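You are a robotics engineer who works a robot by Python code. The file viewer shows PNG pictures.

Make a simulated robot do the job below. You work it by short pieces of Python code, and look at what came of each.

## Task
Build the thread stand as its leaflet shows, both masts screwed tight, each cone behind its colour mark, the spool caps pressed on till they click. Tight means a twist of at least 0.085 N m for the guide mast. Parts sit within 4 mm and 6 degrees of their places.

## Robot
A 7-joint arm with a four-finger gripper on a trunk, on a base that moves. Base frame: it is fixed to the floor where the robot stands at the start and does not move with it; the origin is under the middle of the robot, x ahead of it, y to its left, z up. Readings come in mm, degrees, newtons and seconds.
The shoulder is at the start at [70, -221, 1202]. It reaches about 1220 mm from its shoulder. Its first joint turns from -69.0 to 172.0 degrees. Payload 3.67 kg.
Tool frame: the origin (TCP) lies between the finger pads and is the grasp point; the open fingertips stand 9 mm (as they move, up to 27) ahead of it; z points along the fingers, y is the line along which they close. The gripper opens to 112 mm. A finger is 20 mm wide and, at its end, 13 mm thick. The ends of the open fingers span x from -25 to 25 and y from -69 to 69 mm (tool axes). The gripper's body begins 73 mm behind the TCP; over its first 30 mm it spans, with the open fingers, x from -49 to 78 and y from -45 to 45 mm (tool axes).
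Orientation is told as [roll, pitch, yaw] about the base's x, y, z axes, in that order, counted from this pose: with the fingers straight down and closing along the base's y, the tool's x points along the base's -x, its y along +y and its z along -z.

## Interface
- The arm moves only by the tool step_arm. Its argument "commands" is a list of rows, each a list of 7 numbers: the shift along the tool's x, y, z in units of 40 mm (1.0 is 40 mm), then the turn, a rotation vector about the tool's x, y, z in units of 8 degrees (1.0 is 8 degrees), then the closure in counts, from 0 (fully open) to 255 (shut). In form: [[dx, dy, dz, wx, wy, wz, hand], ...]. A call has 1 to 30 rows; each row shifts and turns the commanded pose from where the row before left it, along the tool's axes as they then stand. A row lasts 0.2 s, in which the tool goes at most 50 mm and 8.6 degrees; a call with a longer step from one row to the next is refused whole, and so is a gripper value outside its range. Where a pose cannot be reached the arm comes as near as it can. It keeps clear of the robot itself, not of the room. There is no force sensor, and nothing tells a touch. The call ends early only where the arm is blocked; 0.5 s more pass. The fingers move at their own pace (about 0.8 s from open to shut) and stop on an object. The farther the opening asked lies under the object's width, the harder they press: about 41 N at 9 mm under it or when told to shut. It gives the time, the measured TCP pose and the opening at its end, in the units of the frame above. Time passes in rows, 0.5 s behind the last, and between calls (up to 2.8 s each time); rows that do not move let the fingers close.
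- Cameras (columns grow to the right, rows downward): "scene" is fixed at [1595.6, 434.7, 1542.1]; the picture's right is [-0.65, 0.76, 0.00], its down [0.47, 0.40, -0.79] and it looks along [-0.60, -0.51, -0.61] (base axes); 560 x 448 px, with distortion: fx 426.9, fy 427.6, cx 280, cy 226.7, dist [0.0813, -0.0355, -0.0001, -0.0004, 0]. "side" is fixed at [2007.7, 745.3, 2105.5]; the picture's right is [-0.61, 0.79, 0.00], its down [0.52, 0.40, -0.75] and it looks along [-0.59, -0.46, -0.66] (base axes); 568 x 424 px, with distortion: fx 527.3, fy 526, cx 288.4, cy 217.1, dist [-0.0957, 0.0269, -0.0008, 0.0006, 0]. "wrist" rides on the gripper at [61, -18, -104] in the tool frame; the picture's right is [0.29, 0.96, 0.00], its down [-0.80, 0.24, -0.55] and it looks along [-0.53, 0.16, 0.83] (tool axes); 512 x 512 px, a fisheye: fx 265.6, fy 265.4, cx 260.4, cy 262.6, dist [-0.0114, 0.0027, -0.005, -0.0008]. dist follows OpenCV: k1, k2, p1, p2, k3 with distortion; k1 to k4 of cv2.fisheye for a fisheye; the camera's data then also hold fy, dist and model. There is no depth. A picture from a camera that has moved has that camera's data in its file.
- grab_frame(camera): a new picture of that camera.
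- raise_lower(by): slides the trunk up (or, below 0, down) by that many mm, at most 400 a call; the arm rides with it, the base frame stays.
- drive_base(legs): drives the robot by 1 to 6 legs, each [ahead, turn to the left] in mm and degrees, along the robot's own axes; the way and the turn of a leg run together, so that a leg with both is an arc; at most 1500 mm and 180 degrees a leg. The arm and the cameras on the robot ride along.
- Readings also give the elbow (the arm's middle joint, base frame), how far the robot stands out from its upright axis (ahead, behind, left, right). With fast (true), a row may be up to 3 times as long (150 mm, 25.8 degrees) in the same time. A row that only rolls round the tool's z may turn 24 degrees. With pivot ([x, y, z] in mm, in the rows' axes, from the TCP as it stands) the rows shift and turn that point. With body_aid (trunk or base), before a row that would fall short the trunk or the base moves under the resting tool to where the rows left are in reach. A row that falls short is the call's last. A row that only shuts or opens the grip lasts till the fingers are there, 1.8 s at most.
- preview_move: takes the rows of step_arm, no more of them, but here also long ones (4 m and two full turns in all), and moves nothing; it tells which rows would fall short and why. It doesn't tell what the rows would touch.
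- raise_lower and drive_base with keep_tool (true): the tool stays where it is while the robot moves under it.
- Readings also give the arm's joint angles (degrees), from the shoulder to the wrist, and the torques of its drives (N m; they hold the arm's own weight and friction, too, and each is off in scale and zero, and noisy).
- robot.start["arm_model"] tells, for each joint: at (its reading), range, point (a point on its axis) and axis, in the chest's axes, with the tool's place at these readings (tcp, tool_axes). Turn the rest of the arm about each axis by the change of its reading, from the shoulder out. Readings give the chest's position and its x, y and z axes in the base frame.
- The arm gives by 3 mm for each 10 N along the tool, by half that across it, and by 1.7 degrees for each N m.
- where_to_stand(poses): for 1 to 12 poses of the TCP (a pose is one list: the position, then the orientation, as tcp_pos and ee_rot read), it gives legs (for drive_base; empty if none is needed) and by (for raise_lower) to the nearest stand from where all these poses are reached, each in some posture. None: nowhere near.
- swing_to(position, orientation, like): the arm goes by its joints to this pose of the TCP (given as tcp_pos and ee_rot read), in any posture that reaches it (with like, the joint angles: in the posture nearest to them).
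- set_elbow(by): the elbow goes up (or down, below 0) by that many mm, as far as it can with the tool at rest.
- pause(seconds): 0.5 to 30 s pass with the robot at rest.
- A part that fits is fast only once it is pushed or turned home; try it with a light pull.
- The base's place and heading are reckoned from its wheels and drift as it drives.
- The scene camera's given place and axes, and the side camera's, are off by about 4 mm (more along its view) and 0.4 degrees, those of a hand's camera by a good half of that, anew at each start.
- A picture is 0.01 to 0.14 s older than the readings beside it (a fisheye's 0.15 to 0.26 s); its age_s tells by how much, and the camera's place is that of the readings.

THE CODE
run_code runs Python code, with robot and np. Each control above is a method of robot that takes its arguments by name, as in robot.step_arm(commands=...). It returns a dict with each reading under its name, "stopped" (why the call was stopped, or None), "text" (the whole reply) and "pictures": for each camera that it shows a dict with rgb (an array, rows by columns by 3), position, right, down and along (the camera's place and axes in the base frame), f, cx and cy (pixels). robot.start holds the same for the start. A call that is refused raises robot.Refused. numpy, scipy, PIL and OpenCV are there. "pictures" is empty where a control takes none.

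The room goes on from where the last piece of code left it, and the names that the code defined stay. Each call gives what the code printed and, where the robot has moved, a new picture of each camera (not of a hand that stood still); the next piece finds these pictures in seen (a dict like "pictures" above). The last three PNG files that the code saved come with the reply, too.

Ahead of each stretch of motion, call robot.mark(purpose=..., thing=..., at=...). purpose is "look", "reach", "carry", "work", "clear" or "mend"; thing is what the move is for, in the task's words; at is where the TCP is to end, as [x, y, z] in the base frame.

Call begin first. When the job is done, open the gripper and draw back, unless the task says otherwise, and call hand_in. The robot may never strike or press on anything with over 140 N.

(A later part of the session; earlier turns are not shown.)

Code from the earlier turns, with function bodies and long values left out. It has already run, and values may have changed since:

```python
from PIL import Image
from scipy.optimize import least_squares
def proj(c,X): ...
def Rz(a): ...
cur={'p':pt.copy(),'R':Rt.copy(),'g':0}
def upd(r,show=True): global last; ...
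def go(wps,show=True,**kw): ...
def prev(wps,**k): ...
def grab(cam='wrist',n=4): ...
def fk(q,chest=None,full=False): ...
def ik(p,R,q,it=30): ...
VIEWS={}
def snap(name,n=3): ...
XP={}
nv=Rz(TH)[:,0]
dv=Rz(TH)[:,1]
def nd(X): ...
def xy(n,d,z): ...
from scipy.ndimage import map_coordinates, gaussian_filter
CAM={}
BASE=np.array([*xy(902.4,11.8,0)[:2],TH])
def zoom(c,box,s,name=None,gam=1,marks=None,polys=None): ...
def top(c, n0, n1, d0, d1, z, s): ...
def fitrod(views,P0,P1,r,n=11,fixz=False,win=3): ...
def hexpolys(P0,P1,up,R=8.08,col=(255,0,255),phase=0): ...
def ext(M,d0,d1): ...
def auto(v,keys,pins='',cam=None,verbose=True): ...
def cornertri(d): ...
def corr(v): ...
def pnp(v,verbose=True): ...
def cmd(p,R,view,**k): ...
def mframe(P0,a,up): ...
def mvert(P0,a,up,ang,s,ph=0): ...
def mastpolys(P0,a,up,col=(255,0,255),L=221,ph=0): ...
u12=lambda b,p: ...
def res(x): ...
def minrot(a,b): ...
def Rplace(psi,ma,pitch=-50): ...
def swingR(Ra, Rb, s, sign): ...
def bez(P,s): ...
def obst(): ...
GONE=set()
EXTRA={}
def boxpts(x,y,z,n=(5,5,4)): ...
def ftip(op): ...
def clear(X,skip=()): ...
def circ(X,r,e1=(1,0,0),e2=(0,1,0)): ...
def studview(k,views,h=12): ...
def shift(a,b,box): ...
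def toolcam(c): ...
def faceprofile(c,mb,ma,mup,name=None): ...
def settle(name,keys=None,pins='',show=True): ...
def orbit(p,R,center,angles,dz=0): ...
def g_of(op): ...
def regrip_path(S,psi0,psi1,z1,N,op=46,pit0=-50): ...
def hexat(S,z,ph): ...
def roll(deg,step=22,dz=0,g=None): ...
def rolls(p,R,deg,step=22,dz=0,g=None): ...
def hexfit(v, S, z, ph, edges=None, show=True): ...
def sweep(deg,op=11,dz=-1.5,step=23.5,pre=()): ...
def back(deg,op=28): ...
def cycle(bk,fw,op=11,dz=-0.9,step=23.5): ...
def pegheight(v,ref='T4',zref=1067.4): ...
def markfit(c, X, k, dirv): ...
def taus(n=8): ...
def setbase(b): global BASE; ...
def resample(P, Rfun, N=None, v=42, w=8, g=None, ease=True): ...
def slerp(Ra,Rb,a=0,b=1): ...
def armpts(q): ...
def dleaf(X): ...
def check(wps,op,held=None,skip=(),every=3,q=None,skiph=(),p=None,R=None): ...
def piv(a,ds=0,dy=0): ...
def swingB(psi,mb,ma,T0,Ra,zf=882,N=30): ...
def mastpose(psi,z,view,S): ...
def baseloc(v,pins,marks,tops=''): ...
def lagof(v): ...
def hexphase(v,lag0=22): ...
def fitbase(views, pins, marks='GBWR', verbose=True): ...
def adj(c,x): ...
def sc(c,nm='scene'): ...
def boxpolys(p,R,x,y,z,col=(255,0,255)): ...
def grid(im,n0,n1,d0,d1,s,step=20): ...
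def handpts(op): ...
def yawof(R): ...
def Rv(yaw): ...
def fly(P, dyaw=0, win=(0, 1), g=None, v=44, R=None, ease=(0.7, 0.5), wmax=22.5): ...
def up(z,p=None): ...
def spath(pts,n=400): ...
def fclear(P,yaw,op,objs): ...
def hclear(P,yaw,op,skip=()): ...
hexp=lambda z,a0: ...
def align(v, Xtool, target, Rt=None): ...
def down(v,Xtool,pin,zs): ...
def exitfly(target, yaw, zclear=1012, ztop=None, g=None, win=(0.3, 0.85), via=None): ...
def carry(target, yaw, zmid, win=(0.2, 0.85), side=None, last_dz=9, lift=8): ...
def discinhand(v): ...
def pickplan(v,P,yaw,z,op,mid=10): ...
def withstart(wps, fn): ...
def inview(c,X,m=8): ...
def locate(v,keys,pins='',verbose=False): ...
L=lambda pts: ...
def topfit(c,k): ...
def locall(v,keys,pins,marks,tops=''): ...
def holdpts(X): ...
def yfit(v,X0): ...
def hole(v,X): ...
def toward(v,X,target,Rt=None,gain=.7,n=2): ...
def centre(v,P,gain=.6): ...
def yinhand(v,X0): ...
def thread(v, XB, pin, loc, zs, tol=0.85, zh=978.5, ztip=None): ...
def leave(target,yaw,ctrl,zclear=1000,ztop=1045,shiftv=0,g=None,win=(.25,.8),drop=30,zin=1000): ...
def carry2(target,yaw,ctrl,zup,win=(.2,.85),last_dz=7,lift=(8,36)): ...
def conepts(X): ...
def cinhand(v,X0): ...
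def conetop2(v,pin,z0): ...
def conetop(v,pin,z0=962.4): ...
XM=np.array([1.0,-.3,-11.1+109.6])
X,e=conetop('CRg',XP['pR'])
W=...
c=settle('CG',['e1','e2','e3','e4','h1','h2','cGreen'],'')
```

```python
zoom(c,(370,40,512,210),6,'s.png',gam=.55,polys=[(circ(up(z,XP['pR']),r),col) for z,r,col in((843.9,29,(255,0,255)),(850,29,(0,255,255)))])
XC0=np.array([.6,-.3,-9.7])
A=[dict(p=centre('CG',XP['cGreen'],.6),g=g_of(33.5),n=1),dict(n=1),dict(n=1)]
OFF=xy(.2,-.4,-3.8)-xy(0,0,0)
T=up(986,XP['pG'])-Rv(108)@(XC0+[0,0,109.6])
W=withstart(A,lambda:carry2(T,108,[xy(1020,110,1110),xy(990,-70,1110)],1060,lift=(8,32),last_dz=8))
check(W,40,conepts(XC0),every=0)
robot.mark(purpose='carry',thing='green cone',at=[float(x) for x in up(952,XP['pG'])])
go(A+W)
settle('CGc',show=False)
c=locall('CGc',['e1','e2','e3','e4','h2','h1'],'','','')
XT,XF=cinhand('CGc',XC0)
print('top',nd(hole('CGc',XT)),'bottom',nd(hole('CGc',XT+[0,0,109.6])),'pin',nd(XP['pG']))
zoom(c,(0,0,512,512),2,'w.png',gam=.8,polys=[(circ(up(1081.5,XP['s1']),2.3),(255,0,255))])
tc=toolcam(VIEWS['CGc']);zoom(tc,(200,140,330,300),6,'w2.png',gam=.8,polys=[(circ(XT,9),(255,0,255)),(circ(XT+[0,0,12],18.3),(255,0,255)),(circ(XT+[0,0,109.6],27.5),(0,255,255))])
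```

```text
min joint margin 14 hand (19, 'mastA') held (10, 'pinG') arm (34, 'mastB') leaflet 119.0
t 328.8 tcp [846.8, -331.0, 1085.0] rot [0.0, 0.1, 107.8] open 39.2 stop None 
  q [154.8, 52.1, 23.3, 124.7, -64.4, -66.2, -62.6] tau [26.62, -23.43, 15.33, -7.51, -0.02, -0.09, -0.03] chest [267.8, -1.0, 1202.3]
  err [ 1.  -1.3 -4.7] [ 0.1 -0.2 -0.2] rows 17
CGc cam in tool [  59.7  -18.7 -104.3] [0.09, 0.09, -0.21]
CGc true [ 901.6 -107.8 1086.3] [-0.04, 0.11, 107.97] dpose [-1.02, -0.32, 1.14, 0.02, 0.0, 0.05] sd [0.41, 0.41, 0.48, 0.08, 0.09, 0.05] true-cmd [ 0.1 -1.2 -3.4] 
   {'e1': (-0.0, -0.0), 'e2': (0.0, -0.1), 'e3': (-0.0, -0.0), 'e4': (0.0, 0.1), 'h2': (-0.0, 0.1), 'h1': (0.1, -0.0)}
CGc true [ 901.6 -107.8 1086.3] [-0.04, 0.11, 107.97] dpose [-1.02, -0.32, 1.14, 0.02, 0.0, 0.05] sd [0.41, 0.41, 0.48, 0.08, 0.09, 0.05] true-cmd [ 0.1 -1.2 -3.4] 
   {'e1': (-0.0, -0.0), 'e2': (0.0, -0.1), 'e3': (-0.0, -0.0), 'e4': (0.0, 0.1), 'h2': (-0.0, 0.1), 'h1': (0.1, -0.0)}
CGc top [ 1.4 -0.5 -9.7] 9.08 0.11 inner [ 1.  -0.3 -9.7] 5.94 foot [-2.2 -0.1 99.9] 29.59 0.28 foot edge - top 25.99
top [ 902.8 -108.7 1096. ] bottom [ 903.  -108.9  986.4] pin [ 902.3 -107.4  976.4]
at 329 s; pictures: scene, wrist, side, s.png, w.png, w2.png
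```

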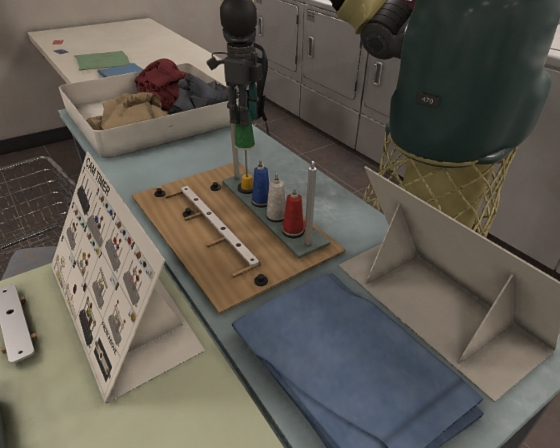

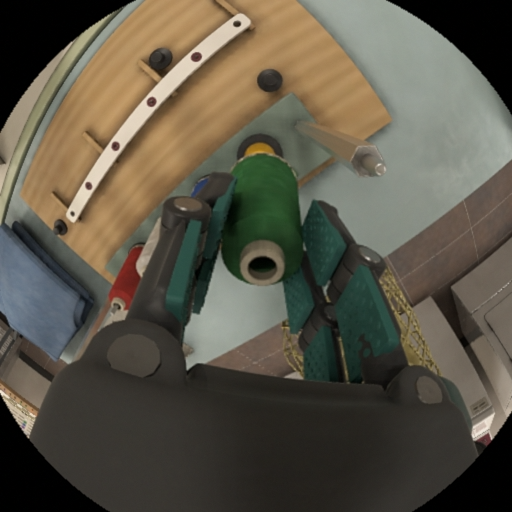

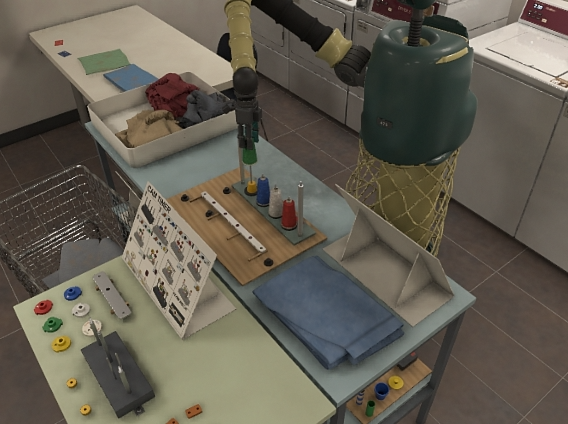

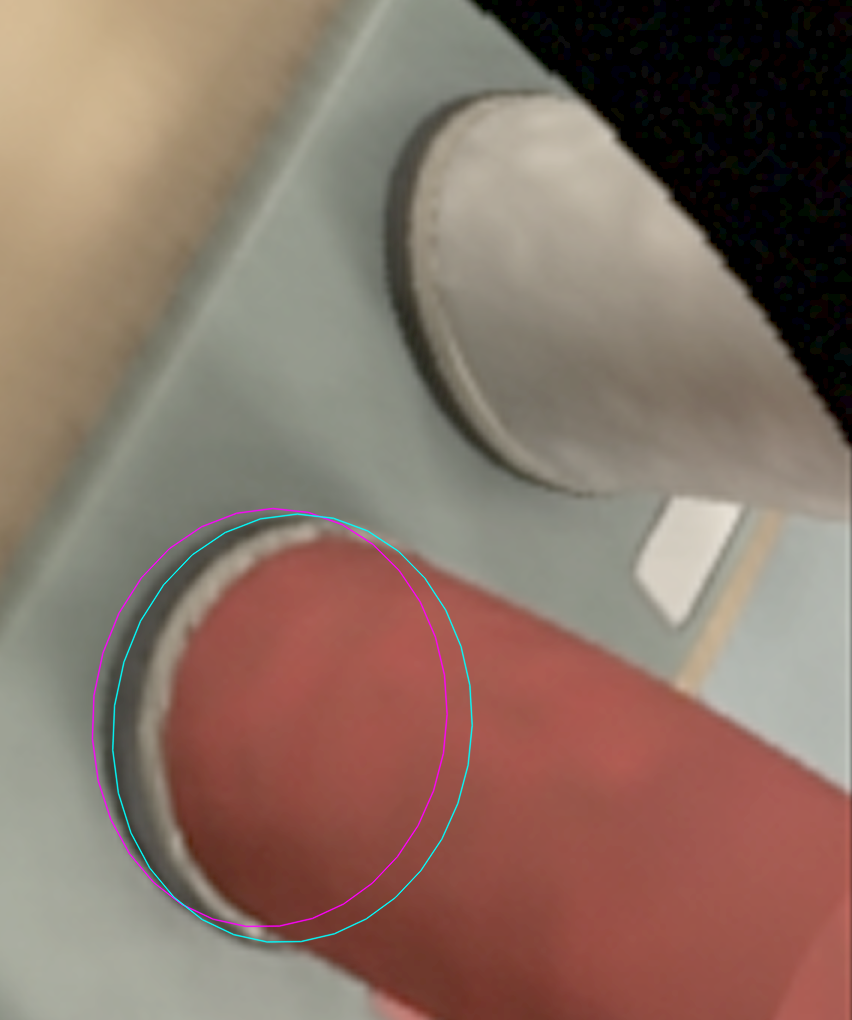

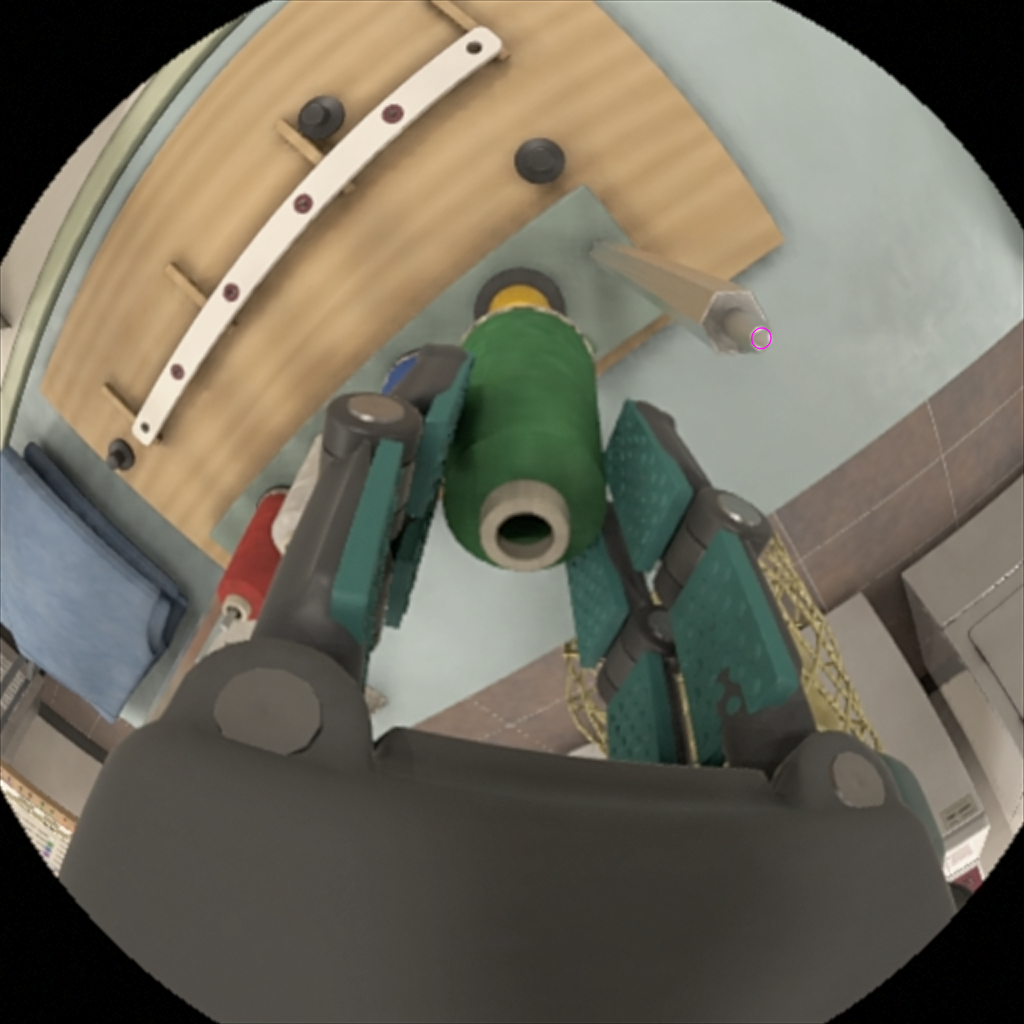

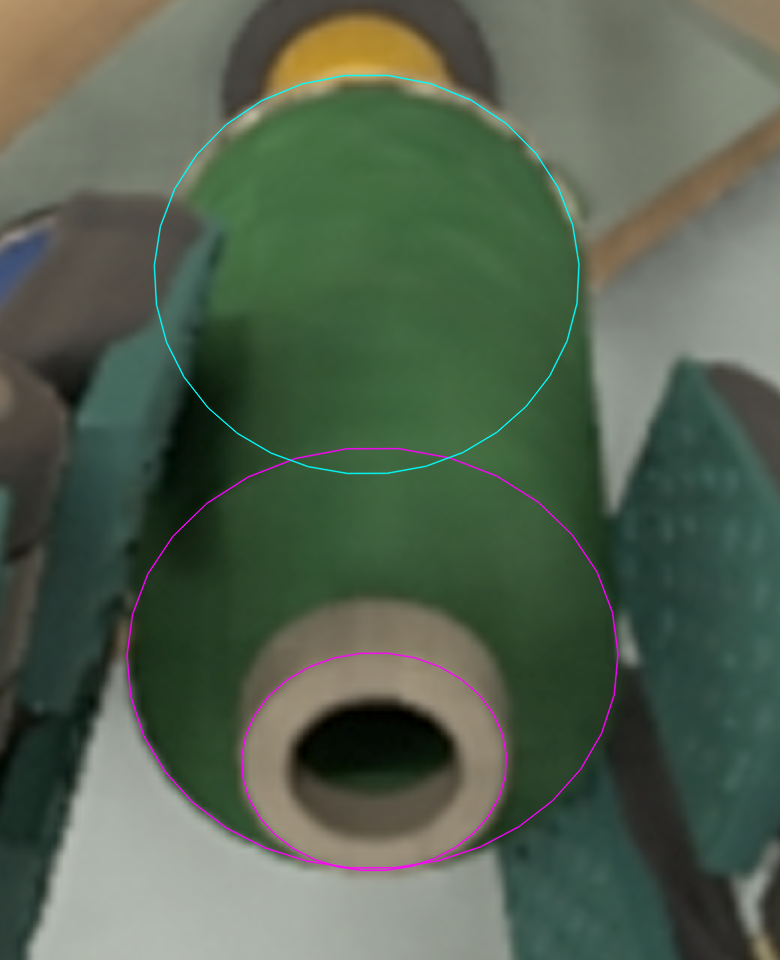

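```python
XM=np.array([1.1,-.3,-9.7+109.6])
W=down('CGc',XM,XP['pG']-dv*.3,[972,945,912,888,875,864,857,853.2])
go(W)
robot.mark(purpose='clear',thing='green cone',at=[float(x) for x in up(1010)])
go([dict(g=g_of(54)),dict(n=1)],show=False)
snap('CGg')
c=locall('CGg',['e1','e2','e3','e4','h2','h1'],'','','')
X,e=conetop('CGg',XP['pG']);print(nd(X),round(e,2),nd(XP['pG']))
zoom(c,(200,140,330,320),6,'w.png',gam=.8,polys=[(circ(up(962.8,XP['pG']),9),(255,0,255)),(circ(XP['pG'],2.2),(255,0,255)),(circ(up(852.8,XP['pG']),27.5),(0,255,255))])
EXTRA['coneG']=(*XP['pG'][:2],21,963)
```

```text
t 331.4 tcp [845.8, -329.1, 952.4] rot [0.0, 0.1, 107.8] open 39.2 stop None 
  q [142.3, 50.4, 20.1, 126.1, -76.2, -53.8, -56.2] tau [29.68, -19.85, 14.73, -4.32, 0.06, -0.03, -0.12] chest [267.7, -1.6, 1202.1]
  err [-0.1 -0.3 -4.1] [ 0.  -0.3 -0.2] rows 8
CGg cam in tool [  60.5  -17.9 -103.5] [0.1, 0.01, -0.17]
CGg true [ 900.8 -106.5  952. ] [-0.07, 0.03, 107.99] dpose [-0.02, -0.49, 0.19, 0.01, -0.01, 0.12] sd [0.23, 0.26, 0.38, 0.08, 0.09, 0.05] true-cmd [-0.6 -0.8 -4.5] 
   {'e1': (-0.1, 0.0), 'e2': (0.1, -0.1), 'e3': (0.0, 0.0), 'e4': (-0.0, 0.0), 'h2': (0.0, 0.1)}
CGg true [ 900.8 -106.5  952. ] [-0.07, 0.03, 107.99] dpose [-0.02, -0.49, 0.19, 0.01, -0.01, 0.12] sd [0.23, 0.26, 0.38, 0.08, 0.09, 0.05] true-cmd [-0.6 -0.8 -4.5] 
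   {'e1': (-0.1, 0.0), 'e2': (0.1, -0.1), 'e3': (0.0, 0.0), 'e4': (-0.0, 0.0), 'h2': (0.0, 0.1)}
[ 901.8 -108.   962.9] 0.06 [ 902.3 -107.4  976.4]
at 332 s; pictures: scene, wrist, side, w.png
```

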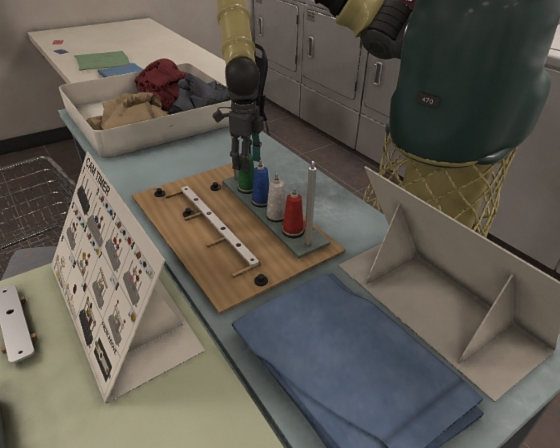

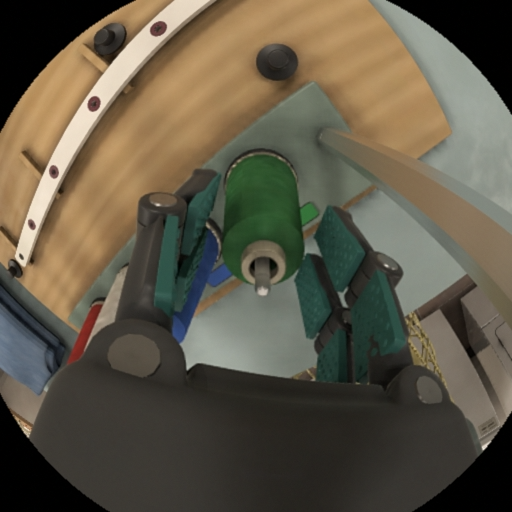

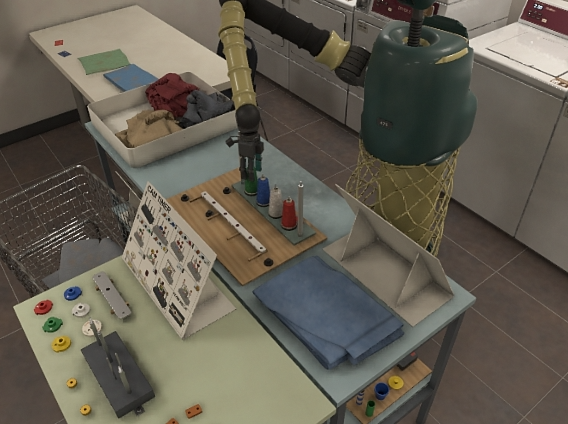

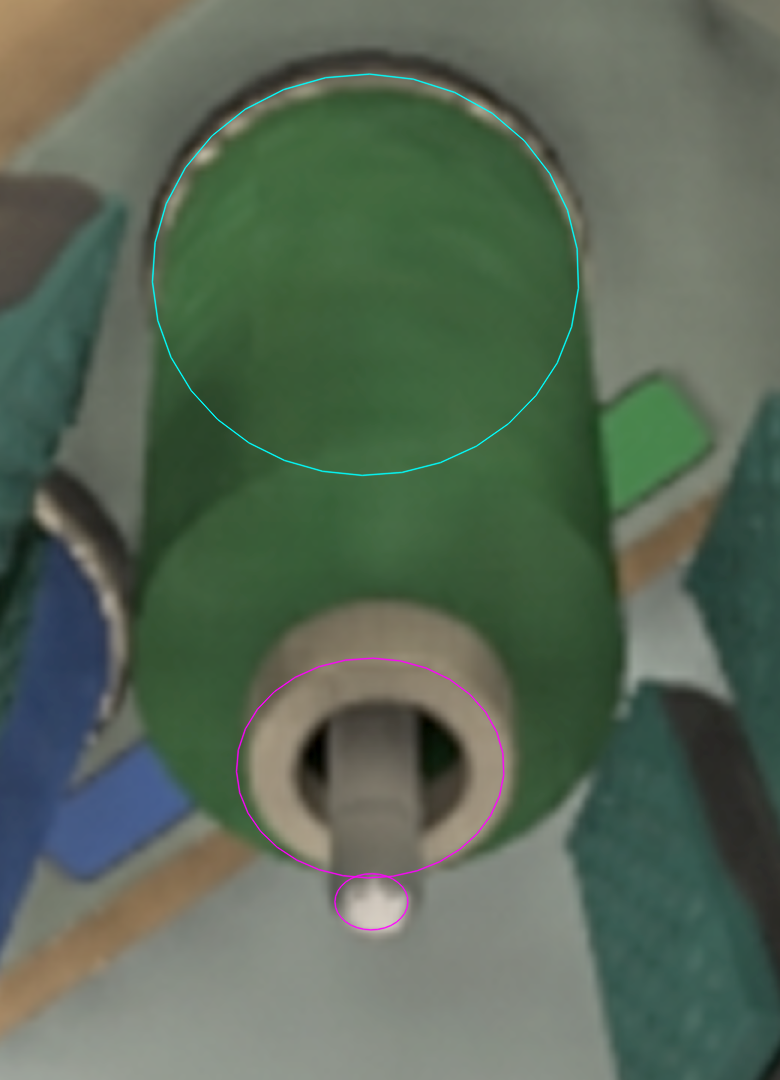

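```python
CAP0={'k3':xy(970,-182,832),'k2':xy(1121,-243,832),'k4':xy(1096,-104,832),'k1':xy(1066,222,832)}
def tile(v,X,hw=34,s=5,polys=None,gam=.55):
    c=CAM[v];q=proj(c,up(840,X))[0].round().astype(int);return zoom(c,(q[0]-hw,q[1]-hw,q[0]+hw,q[1]+hw),s,gam=gam,polys=polys)
sel=[('Y1','k3'),('Y2','k3'),('Y4','k3'),('D1e','k3'),('Y4','k2'),('CB','k2'),('D3','k1'),('CR','k1'),('Y2','k4'),('Y1','k4'),('D1b','k4'),('CR','k4')]
T_=[tile(v,CAP0[k]) for v,k in sel]
Image.fromarray(np.vstack([np.hstack(T_[i*4:i*4+4]) for i in range(3)])).save('w.png')
```

```text
at 332 s; pictures: w.png
```

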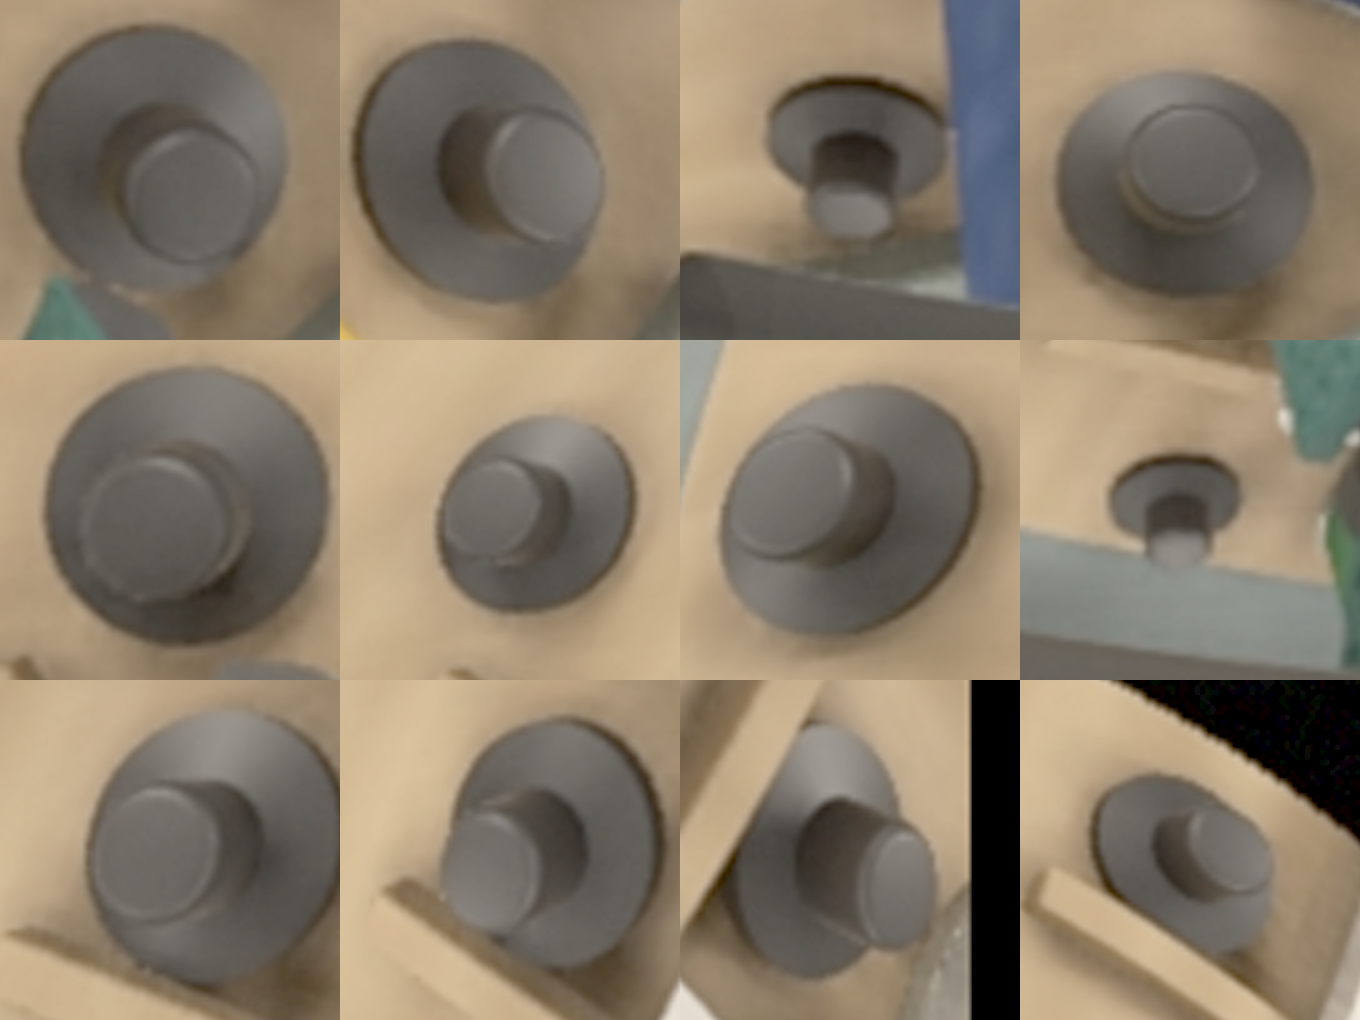

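```python
from scipy.spatial import ConvexHull
def radial(P,o,U):
    h=ConvexHull(P).equations;d=-(h[:,:2]@o+h[:,2]);den=U@h[:,:2].T
    return np.where(den>1e-9,d/np.maximum(den,1e-9),1e9).min(1)
def cring(X,r,z,Rm=None,n=64):
    a=np.linspace(0,2*np.pi,n,endpoint=False);L=np.c_[r*np.cos(a),r*np.sin(a),np.full(n,z)]
    return X+(L if Rm is None else L@Rm.T)
def capsil(c,X,S,o,U,Rm=None):
    Rf,h1,h2,rk,H=S
    f=proj(c,np.vstack([cring(X,Rf,0,Rm),cring(X,Rf,h1,Rm),cring(X,rk,h2,Rm)]))
    k=proj(c,np.vstack([cring(X,rk,h2-3,Rm),cring(X,rk,H-.8,Rm),cring(X,rk-.8,H,Rm)]))
    return np.maximum(radial(f,o,U),radial(k,o,U))
UU=np.c_[np.cos(np.linspace(0,2*np.pi,90,endpoint=False)),np.sin(np.linspace(0,2*np.pi,90,endpoint=False))]
def capedges(c,X,S,win=3,Rm=None,ch=(1,.3,0)):
    o=proj(c,X+(np.array([0,0,S[2]]) if Rm is None else Rm@[0,0,S[2]]))[0];r=capsil(c,X,S,o,UU,Rm);t=np.linspace(-win,win,int(win*12)+1)
    im=c['rgb'].astype(float)@np.array(ch);Q=o+UU[:,None,:]*(r[:,None]+t)[:,:,None]
    I=map_coordinates(im,[Q[...,1],Q[...,0]],order=3,mode='nearest');g=np.gradient(I,axis=1)
    w=np.clip(g-.5*g.max(1,keepdims=True),0,None);re=r+(w*t).sum(1)/np.maximum(w.sum(1),1e-9)
    wt=np.clip(g.max(1)/np.median(g.max(1)),0,1)*(g.max(1)>0);return o,re,wt
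CV={'k3':['Y1','Y2','Y4','D1e','Y4e','CGg'],'k2':['Y4','CB','CW'],'k1':['D3','CR','CG','D4c','CRg'],'k4':['Y2','Y1','D1','D1b','CR']}
S=np.array([16,2.5,7,7.2,20.]);KP={k:up(831.9,v) for k,v in CAP0.items()}
for it,win in enumerate((6,4,2.5,2)):
    D=[(k,v,*capedges(CAM[v],KP[k],S,win)) for k in CV for v in CV[k]]
    ks=list(CV)
    def res(x):
        S_=x[:5];r=[(S_[1:3]-[2.5,7])*1.5]
        for k,v,o,re,wt in D:
            i=5+2*ks.index(k);r.append((capsil(CAM[v],np.r_[x[i:i+2],831.9],S_,o,UU)-re)*wt)
        return np.concatenate(r)
    s=least_squares(res,np.r_[S,np.concatenate([KP[k][:2] for k in ks])],loss='cauchy',f_scale=.3 if it else 1,diff_step=None,x_scale=1,jac='2-point')
    S=s.x[:5]
    for j,k in enumerate(ks): KP[k][:2]=s.x[5+2*j:7+2*j]
    print(S.round(2).tolist(),{k:nd(KP[k])[:2].round(1).tolist() for k in ks},np.median(np.abs(s.fun)).round(2))
def cappolys(X,S,Rm=None): 
    cl=lambda P:np.vstack([P,P[:1]])
    return [(cl(cring(X,S[0],S[1],Rm)),(255,0,255)),(cl(cring(X,S[3],S[2],Rm)),(0,255,255)),(cl(cring(X,S[3]-.4,S[4]-.3,Rm)),(255,0,255))]
T_=[tile(v,KP[k],polys=cappolys(KP[k],S)) for v,k in sel]
Image.fromarray(np.vstack([np.hstack(T_[i*4:i*4+4]) for i in range(3)])).save('w.png')
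```

```text
Traceback (most recent call last):
  File "code157", line 23, in <module>
    D=[(k,v,*capedges(CAM[v],KP[k],S,win)) for k in CV for v in CV[k]]
                      ~~~^^^
KeyError: 'Y4e'
at 332 s; pictures: none, as the robot has not moved
```

```python
CV['k3'].remove('Y4e')
for it,win in enumerate((6,4,2.5,2)):
    D=[(k,v,*capedges(CAM[v],KP[k],S,win)) for k in CV for v in CV[k]]
    ks=list(CV)
    def res(x):
        S_=x[:5];r=[(S_[1:3]-[2.5,7])*1.5]
        for k,v,o,re,wt in D:
            i=5+2*ks.index(k);r.append((capsil(CAM[v],np.r_[x[i:i+2],831.9],S_,o,UU)-re)*wt)
        return np.concatenate(r)
    s=least_squares(res,np.r_[S,np.concatenate([KP[k][:2] for k in ks])],loss='cauchy',f_scale=.3 if it else 1)
    S=s.x[:5]
    for j,k in enumerate(ks): KP[k][:2]=s.x[5+2*j:7+2*j]
    print(S.round(2).tolist(),{k:nd(KP[k])[:2].round(1).tolist() for k in ks},np.median(np.abs(s.fun)).round(2))
def cappolys(X,S,Rm=None): 
    cl=lambda P:np.vstack([P,P[:1]])
    return [(cl(cring(X,S[0],S[1],Rm)),(255,0,255)),(cl(cring(X,S[3],S[2],Rm)),(0,255,255)),(cl(cring(X,S[3]-.4,S[4]-.3,Rm)),(255,0,255))]
T_=[tile(v,KP[k],polys=cappolys(KP[k],S)) for v,k in sel]
Image.fromarray(np.vstack([np.hstack(T_[i*4:i*4+4]) for i in range(3)])).save('w.png')
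```

```text
[15.96, 3.15, 7.0, 7.64, 17.42] {'k3': [970.1, -181.8], 'k2': [1120.8, -243.1], 'k1': [1067.3, 226.1], 'k4': [1094.2, -104.9]} 0.16
[15.96, 3.2, 7.0, 7.7, 17.27] {'k3': [970.1, -181.9], 'k2': [1120.8, -243.1], 'k1': [1067.3, 226.1], 'k4': [1094.2, -104.9]} 0.14
[15.95, 3.22, 7.0, 7.71, 17.27] {'k3': [970.1, -181.9], 'k2': [1120.8, -243.1], 'k1': [1067.3, 226.1], 'k4': [1094.2, -104.9]} 0.13
[15.95, 3.23, 7.0, 7.71, 17.27] {'k3': [970.1, -181.9], 'k2': [1120.8, -243.1], 'k1': [1067.3, 226.1], 'k4': [1094.2, -104.9]} 0.13
at 332 s; pictures: w.png
```

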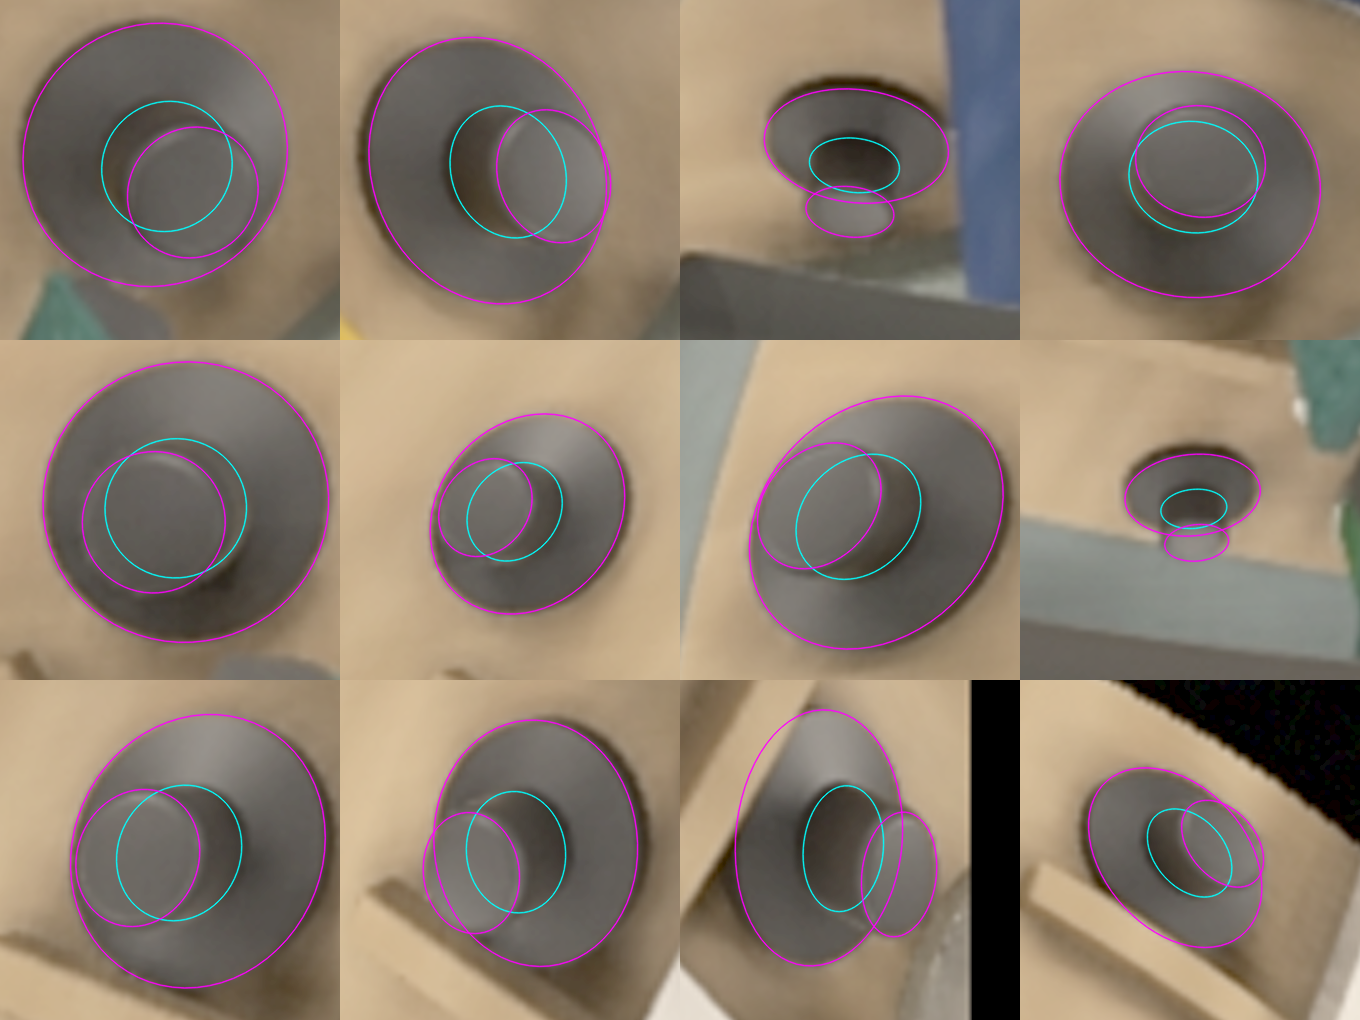

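```python
CS=np.array([15.95,3.2,6.4,7.65,17.3])
OFF=xy(0,-.6,-4.0)-xy(0,0,0)
print('to base edge',(KP['k3']-XP['bG'])@Rz(BASE[2])[:,0]-41.5)
W=leave(up(885,KP['k3']+nv*1.5),74,[xy(985,-50,1030),xy(1020,-170,1000)],zclear=1005,ztop=1045,zin=975,drop=36,shiftv=dv*3,win=(.15,.8))
for w in W[3:]: w['g']=g_of(22)
check(W[:4],54,every=0,skip=('coneG',));q=check(W[3:],22,every=1,p=W[2]['p'],R=cur['R'])
check([dict(p=up(865.4,KP['k3'])-OFF,R=Rv(74))],22,q=q,every=1,p=W[-1]['p'],R=Rv(74));prev(W)
```

```text
to base edge 28.346317312627377
min joint margin 18 hand (16, 'mastA') held (999, '') arm (29, 'mastA') leaflet 324.0
0 [ 950.  -99. 1024.] [  0.   0. 101.] step 31 7.2 q [145.  48.  24. 119. -66. -60. -57.] hand (26, 'pinG') held (999, '') arm (80, 'mastA') elbow z 1477.0
1 [ 973. -116. 1014.] [ 0.  0. 93.] step 30 7.5 q [144.  48.  22. 116. -66. -59. -53.] hand (28, 'coneG') held (999, '') arm (75, 'mastA') elbow z 1472.0
2 [ 985. -139.  999.] [ 0.  0. 86.] step 30 7.5 q [144.  49.  20. 114. -66. -58. -48.] hand (34, 'mastA') held (999, '') arm (62, 'mastA') elbow z 1465.0
3 [ 985. -163.  979.] [ 0.  0. 78.] step 30 7.5 q [144.  50.  17. 114. -68. -56. -42.] hand (30, 'mastA') held (999, '') arm (45, 'mastA') elbow z 1458.0
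4 [ 976. -179.  951.] [ 0.  0. 74.] step 33 4.3 q [144.  51.  14. 115. -70. -54. -38.] hand (21, 'mastA') held (999, '') arm (21, 'mastA') elbow z 1449.0
5 [ 972. -181.  925.] [ 0.  0. 74.] step 26 0.0 q [141.  51.  14. 116. -72. -51. -37.] hand (17, 'mastA') held (999, '') arm (8, 'mastA') elbow z 1440.0
6 [ 972. -181.  900.] [ 0.  0. 74.] step 25 0.0 q [139.  51.  14. 115. -73. -49. -36.] hand (17, 'mastA') held (999, '') arm (7, 'mastA') elbow z 1431.0
7 [ 972. -181.  889.] [ 0.  0. 74.] step 11 0.0 q [137.  50.  14. 115. -74. -48. -35.] hand (11, 'mastA') held (999, '') arm (7, 'mastA') elbow z 1427.0
min joint margin 25 hand (11, 'mastA') held (999, '') arm (7, 'mastA') leaflet 337.0
0 [ 970. -181.  869.] [ 0.  0. 74.] step 20 0.0 q [135.  50.  13. 115. -76. -46. -34.] hand (7, 'mastA') held (999, '') arm (3, 'mastA') elbow z 1419.0
min joint margin 29 hand (7, 'mastA') held (999, '') arm (3, 'mastA') leaflet 417.0
11 every row is in reach
at 332 s; pictures: scene, wrist, side
```

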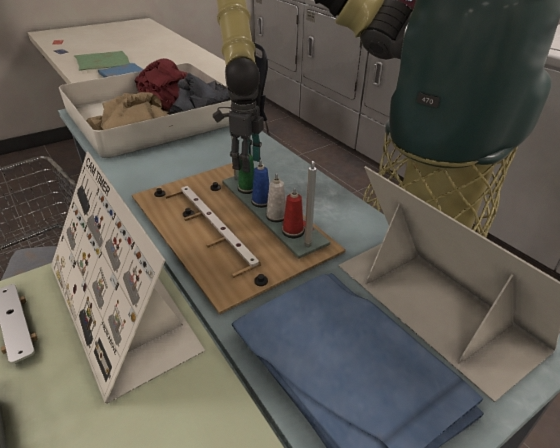

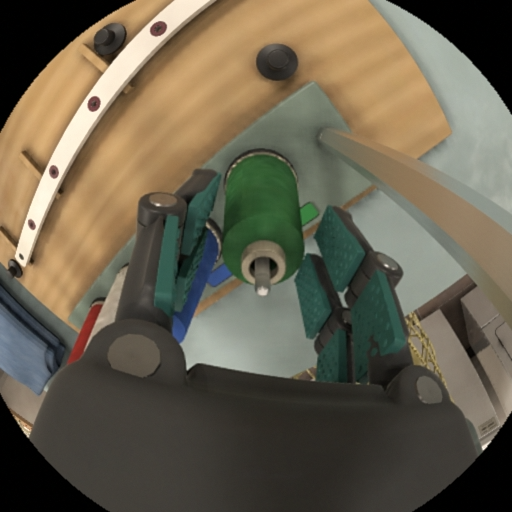

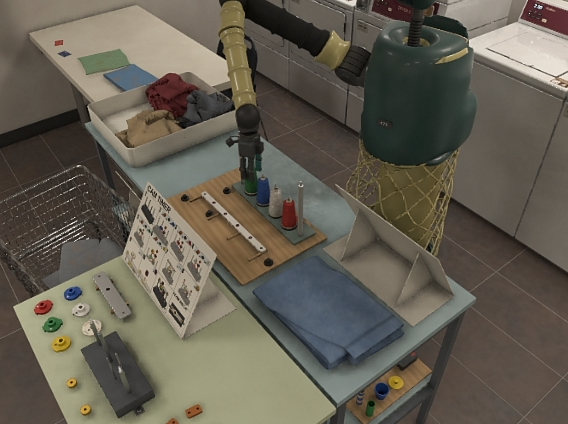

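```python
qq=ik(up(865.4,KP['k3'])-OFF,Rv(74),q);AP,ps=armpts(qq);print(np.round([nd(p) for p in ps],0))
for z,r in((1081.5,2.3),(1078,4),(1065,9.3)):
    d=np.linalg.norm(AP-up(z,XP['s1']),axis=1);print(z,'nearest axis point',nd(AP[d.argmin()]).round(0),'distance',round(d.min()-r,1))
s_=grab('scene',4);cs=sc(s_);AP0,ps0=armpts(np.array(last['joint angles']))
wc=ps0[5]+(cur['mp']-fk(np.array(last['joint angles']),full=True)[0]);vd=wc-cs['position'];vd/=np.linalg.norm(vd);e1=np.cross(vd,[0,0,1]);e1/=np.linalg.norm(e1);e2=np.cross(vd,e1)
fa=ps0[3]-ps0[5];fa/=np.linalg.norm(fa);l=np.cross(fa,vd);l/=np.linalg.norm(l)
zoom(cs,(190,0,300,150),7,'s.png',gam=.55,polys=[(circ(wc,r,e1,e2),col) for r,col in((47,(255,0,255)),(55,(0,255,255)))]+[(np.array([wc+s*45*l,wc+s*45*l+fa*200]),(255,0,255)) for s in(-1,1)])
```

```text
[[ 361.  -48. 1202.]
 [ 383. -131. 1202.]
 [ 481. -229. 1273.]
 [ 737. -446. 1419.]
 [ 834. -372. 1318.]
 [ 970. -181. 1091.]
 [ 970. -181. 1036.]]
1081.5 nearest axis point [ 960. -192. 1105.] distance 64.9
1078 nearest axis point [ 960. -192. 1105.] distance 64.5
1065 nearest axis point [ 970. -181. 1063.] distance 60.9
scene frame std 0.6033915 pos [array([1595.6,  434.7, 1542.1]), array([1595.6,  434.7, 1542.1])]
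at 332 s; pictures: s.png
```

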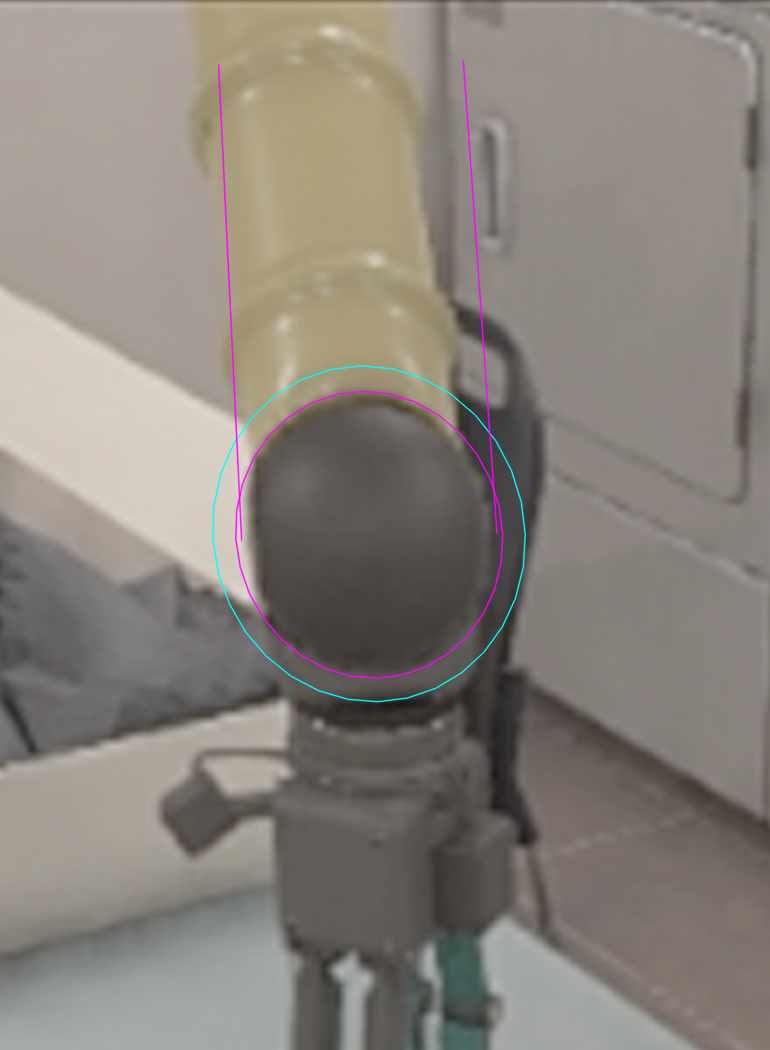

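```python
robot.mark(purpose='reach',thing='spool cap',at=[float(x) for x in up(865.4,KP['k3'])])
go(W)
c=settle('K3',['e1','e2','e3','e4','h1','h2'],'')
def capfit(c,X,Rm=None,free=2):
    X=np.array(X,float)
    for win in(4,2.5,2):
        o,re,wt=capedges(c,X,CS,win,Rm)
        s=least_squares(lambda x:(capsil(c,np.r_[x,X[free:]],CS,o,UU,Rm)-re)*wt,X[:free],loss='cauchy',f_scale=.25);X[:free]=s.x
    return X,np.median(np.abs(s.fun))
print('cap in tool',c['TR'].T@(KP['k3']-c['Tp']))
zoom(c,(0,0,512,512),2,'w.png',gam=.8,polys=cappolys(KP['k3'],CS))
```

```text
t 334.8 tcp [894.9, -420.5, 884.5] rot [0.2, 0.1, 74.0] open 22.5 stop None 
  q [137.2, 50.6, 13.4, 115.2, -74.5, -47.5, -35.1] tau [30.93, -20.25, 15.28, -3.51, 0.05, -0.06, -0.17] chest [267.4, -1.4, 1202.5]
  err [-0.  -0.9 -4.5] [ 0.1 -0.  -0. ] rows 11
t 335.3 tcp [895.1, -420.5, 884.5] rot [0.2, 0.1, 74.0] open 22.5 stop None 
  q [137.2, 50.7, 13.4, 115.2, -74.5, -47.5, -35.1] tau [32.3, -20.93, 14.75, -3.99, 0.15, -0.11, -0.06] chest [267.6, -1.5, 1202.5]
K3 cam in tool [  60.1  -16.5 -103.6] [-0.01, -0.0, -0.15]
K3 true [ 970.6 -181.5  885. ] [0.15, 0.08, 74.11] dpose [-0.53, 0.4, 0.76, 0.0, -0.01, 0.05] sd [0.25, 0.23, 0.41, 0.1, 0.1, 0.09] true-cmd [-1.  -0.2 -4. ] 
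   {'e1': (0.1, 0.0), 'h1': (-0.1, -0.1)}
cap in tool [ 0.3  0.3 53.1]
at 335 s; pictures: scene, wrist, side, w.png
```

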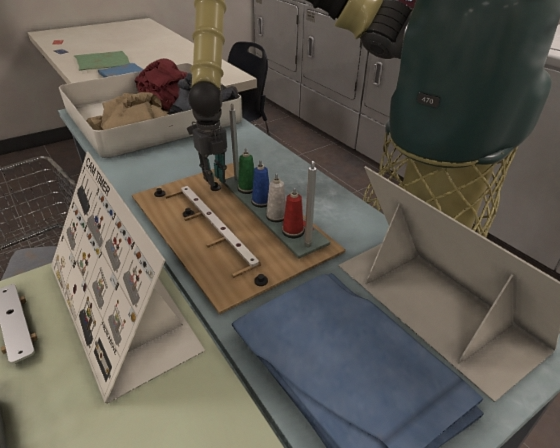

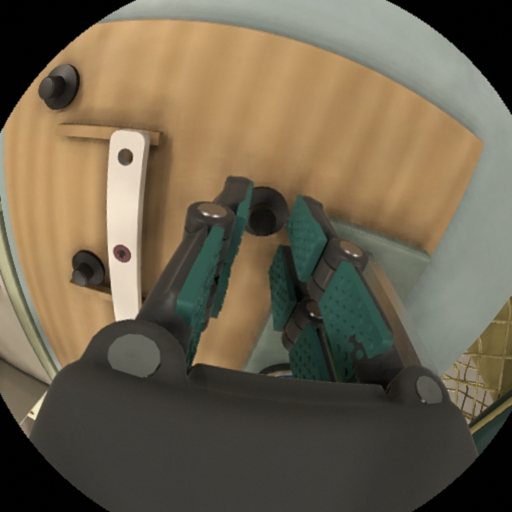

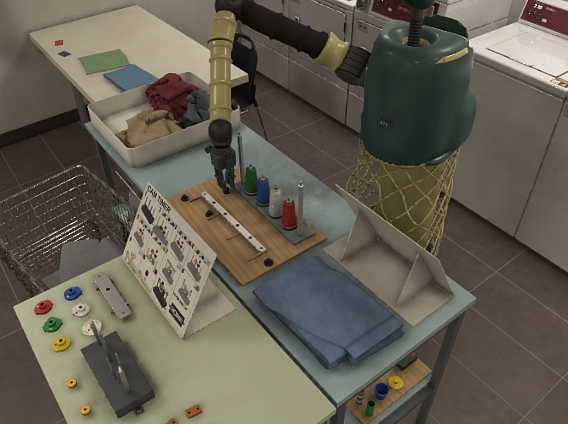

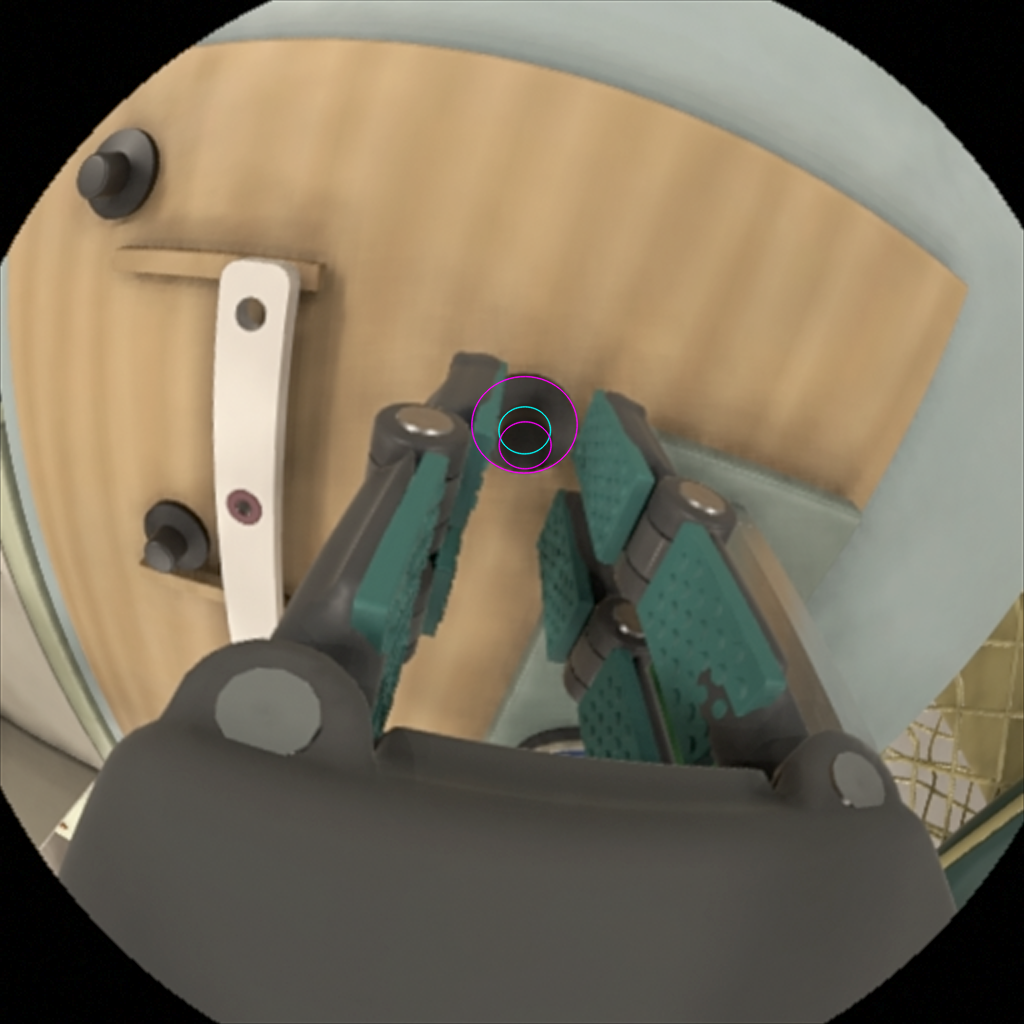

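```python
go([dict(p=up(cur['p'][2]-12.5),n=1),dict(p=up(cur['p'][2]-19.5),n=1)],show=False)
c=settle('K3a',['e1','e2','h1'],'',show=False)
Xa=c['TR'].T@(KP['k3']-c['Tp']);print('cap in tool',Xa)
go([dict(g=g_of(5)),dict(n=1)])
c2=snap('K3b')
FL=np.diag([1.,-1,-1])
a_=zoom(toolcam(VIEWS['K3a']),(215,175,315,285),6,gam=.6,polys=cappolys(Xa,CS,FL));b_=zoom(toolcam(c2),(215,175,315,285),6,gam=.6,polys=cappolys(np.array([0,-.15,Xa[2]]),CS,FL))
Image.fromarray(np.hstack([a_,b_])).save('w.png')
```

```text
K3a cam in tool [  60.5  -18.3 -103.7] [0.03, -0.04, -0.1]
K3a true [ 971.7 -182.2  865.8] [0.15, 0.12, 74.08] dpose [-0.12, -0.1, 0.04, -0.02, 0.01, 0.05] sd [0.22, 0.2, 0.33, 0.1, 0.1, 0.09] true-cmd [ 0.  -0.9 -3.7] 
   {'e1': (0.1, 0.0), 'h1': (-0.2, -0.0)}
cap in tool [-0.4  1.5 33.9]
t 337.3 tcp [893.8, -422.2, 865.4] rot [0.2, 0.0, 74.0] open 12.0 stop None 
  q [135.1, 50.4, 13.5, 114.7, -75.6, -46.0, -34.5] tau [31.77, -19.22, 15.05, -3.66, 0.18, -0.08, -0.13] chest [267.6, -1.1, 1201.4]
  err [-1.1 -2.6 -4.1] [ 0.2 -0.1 -0. ] rows 2
K3b cam in tool [  58.6  -18.8 -103.9] [0.12, 0.04, -0.14]
at 337 s; pictures: scene, wrist, side, w.png
```

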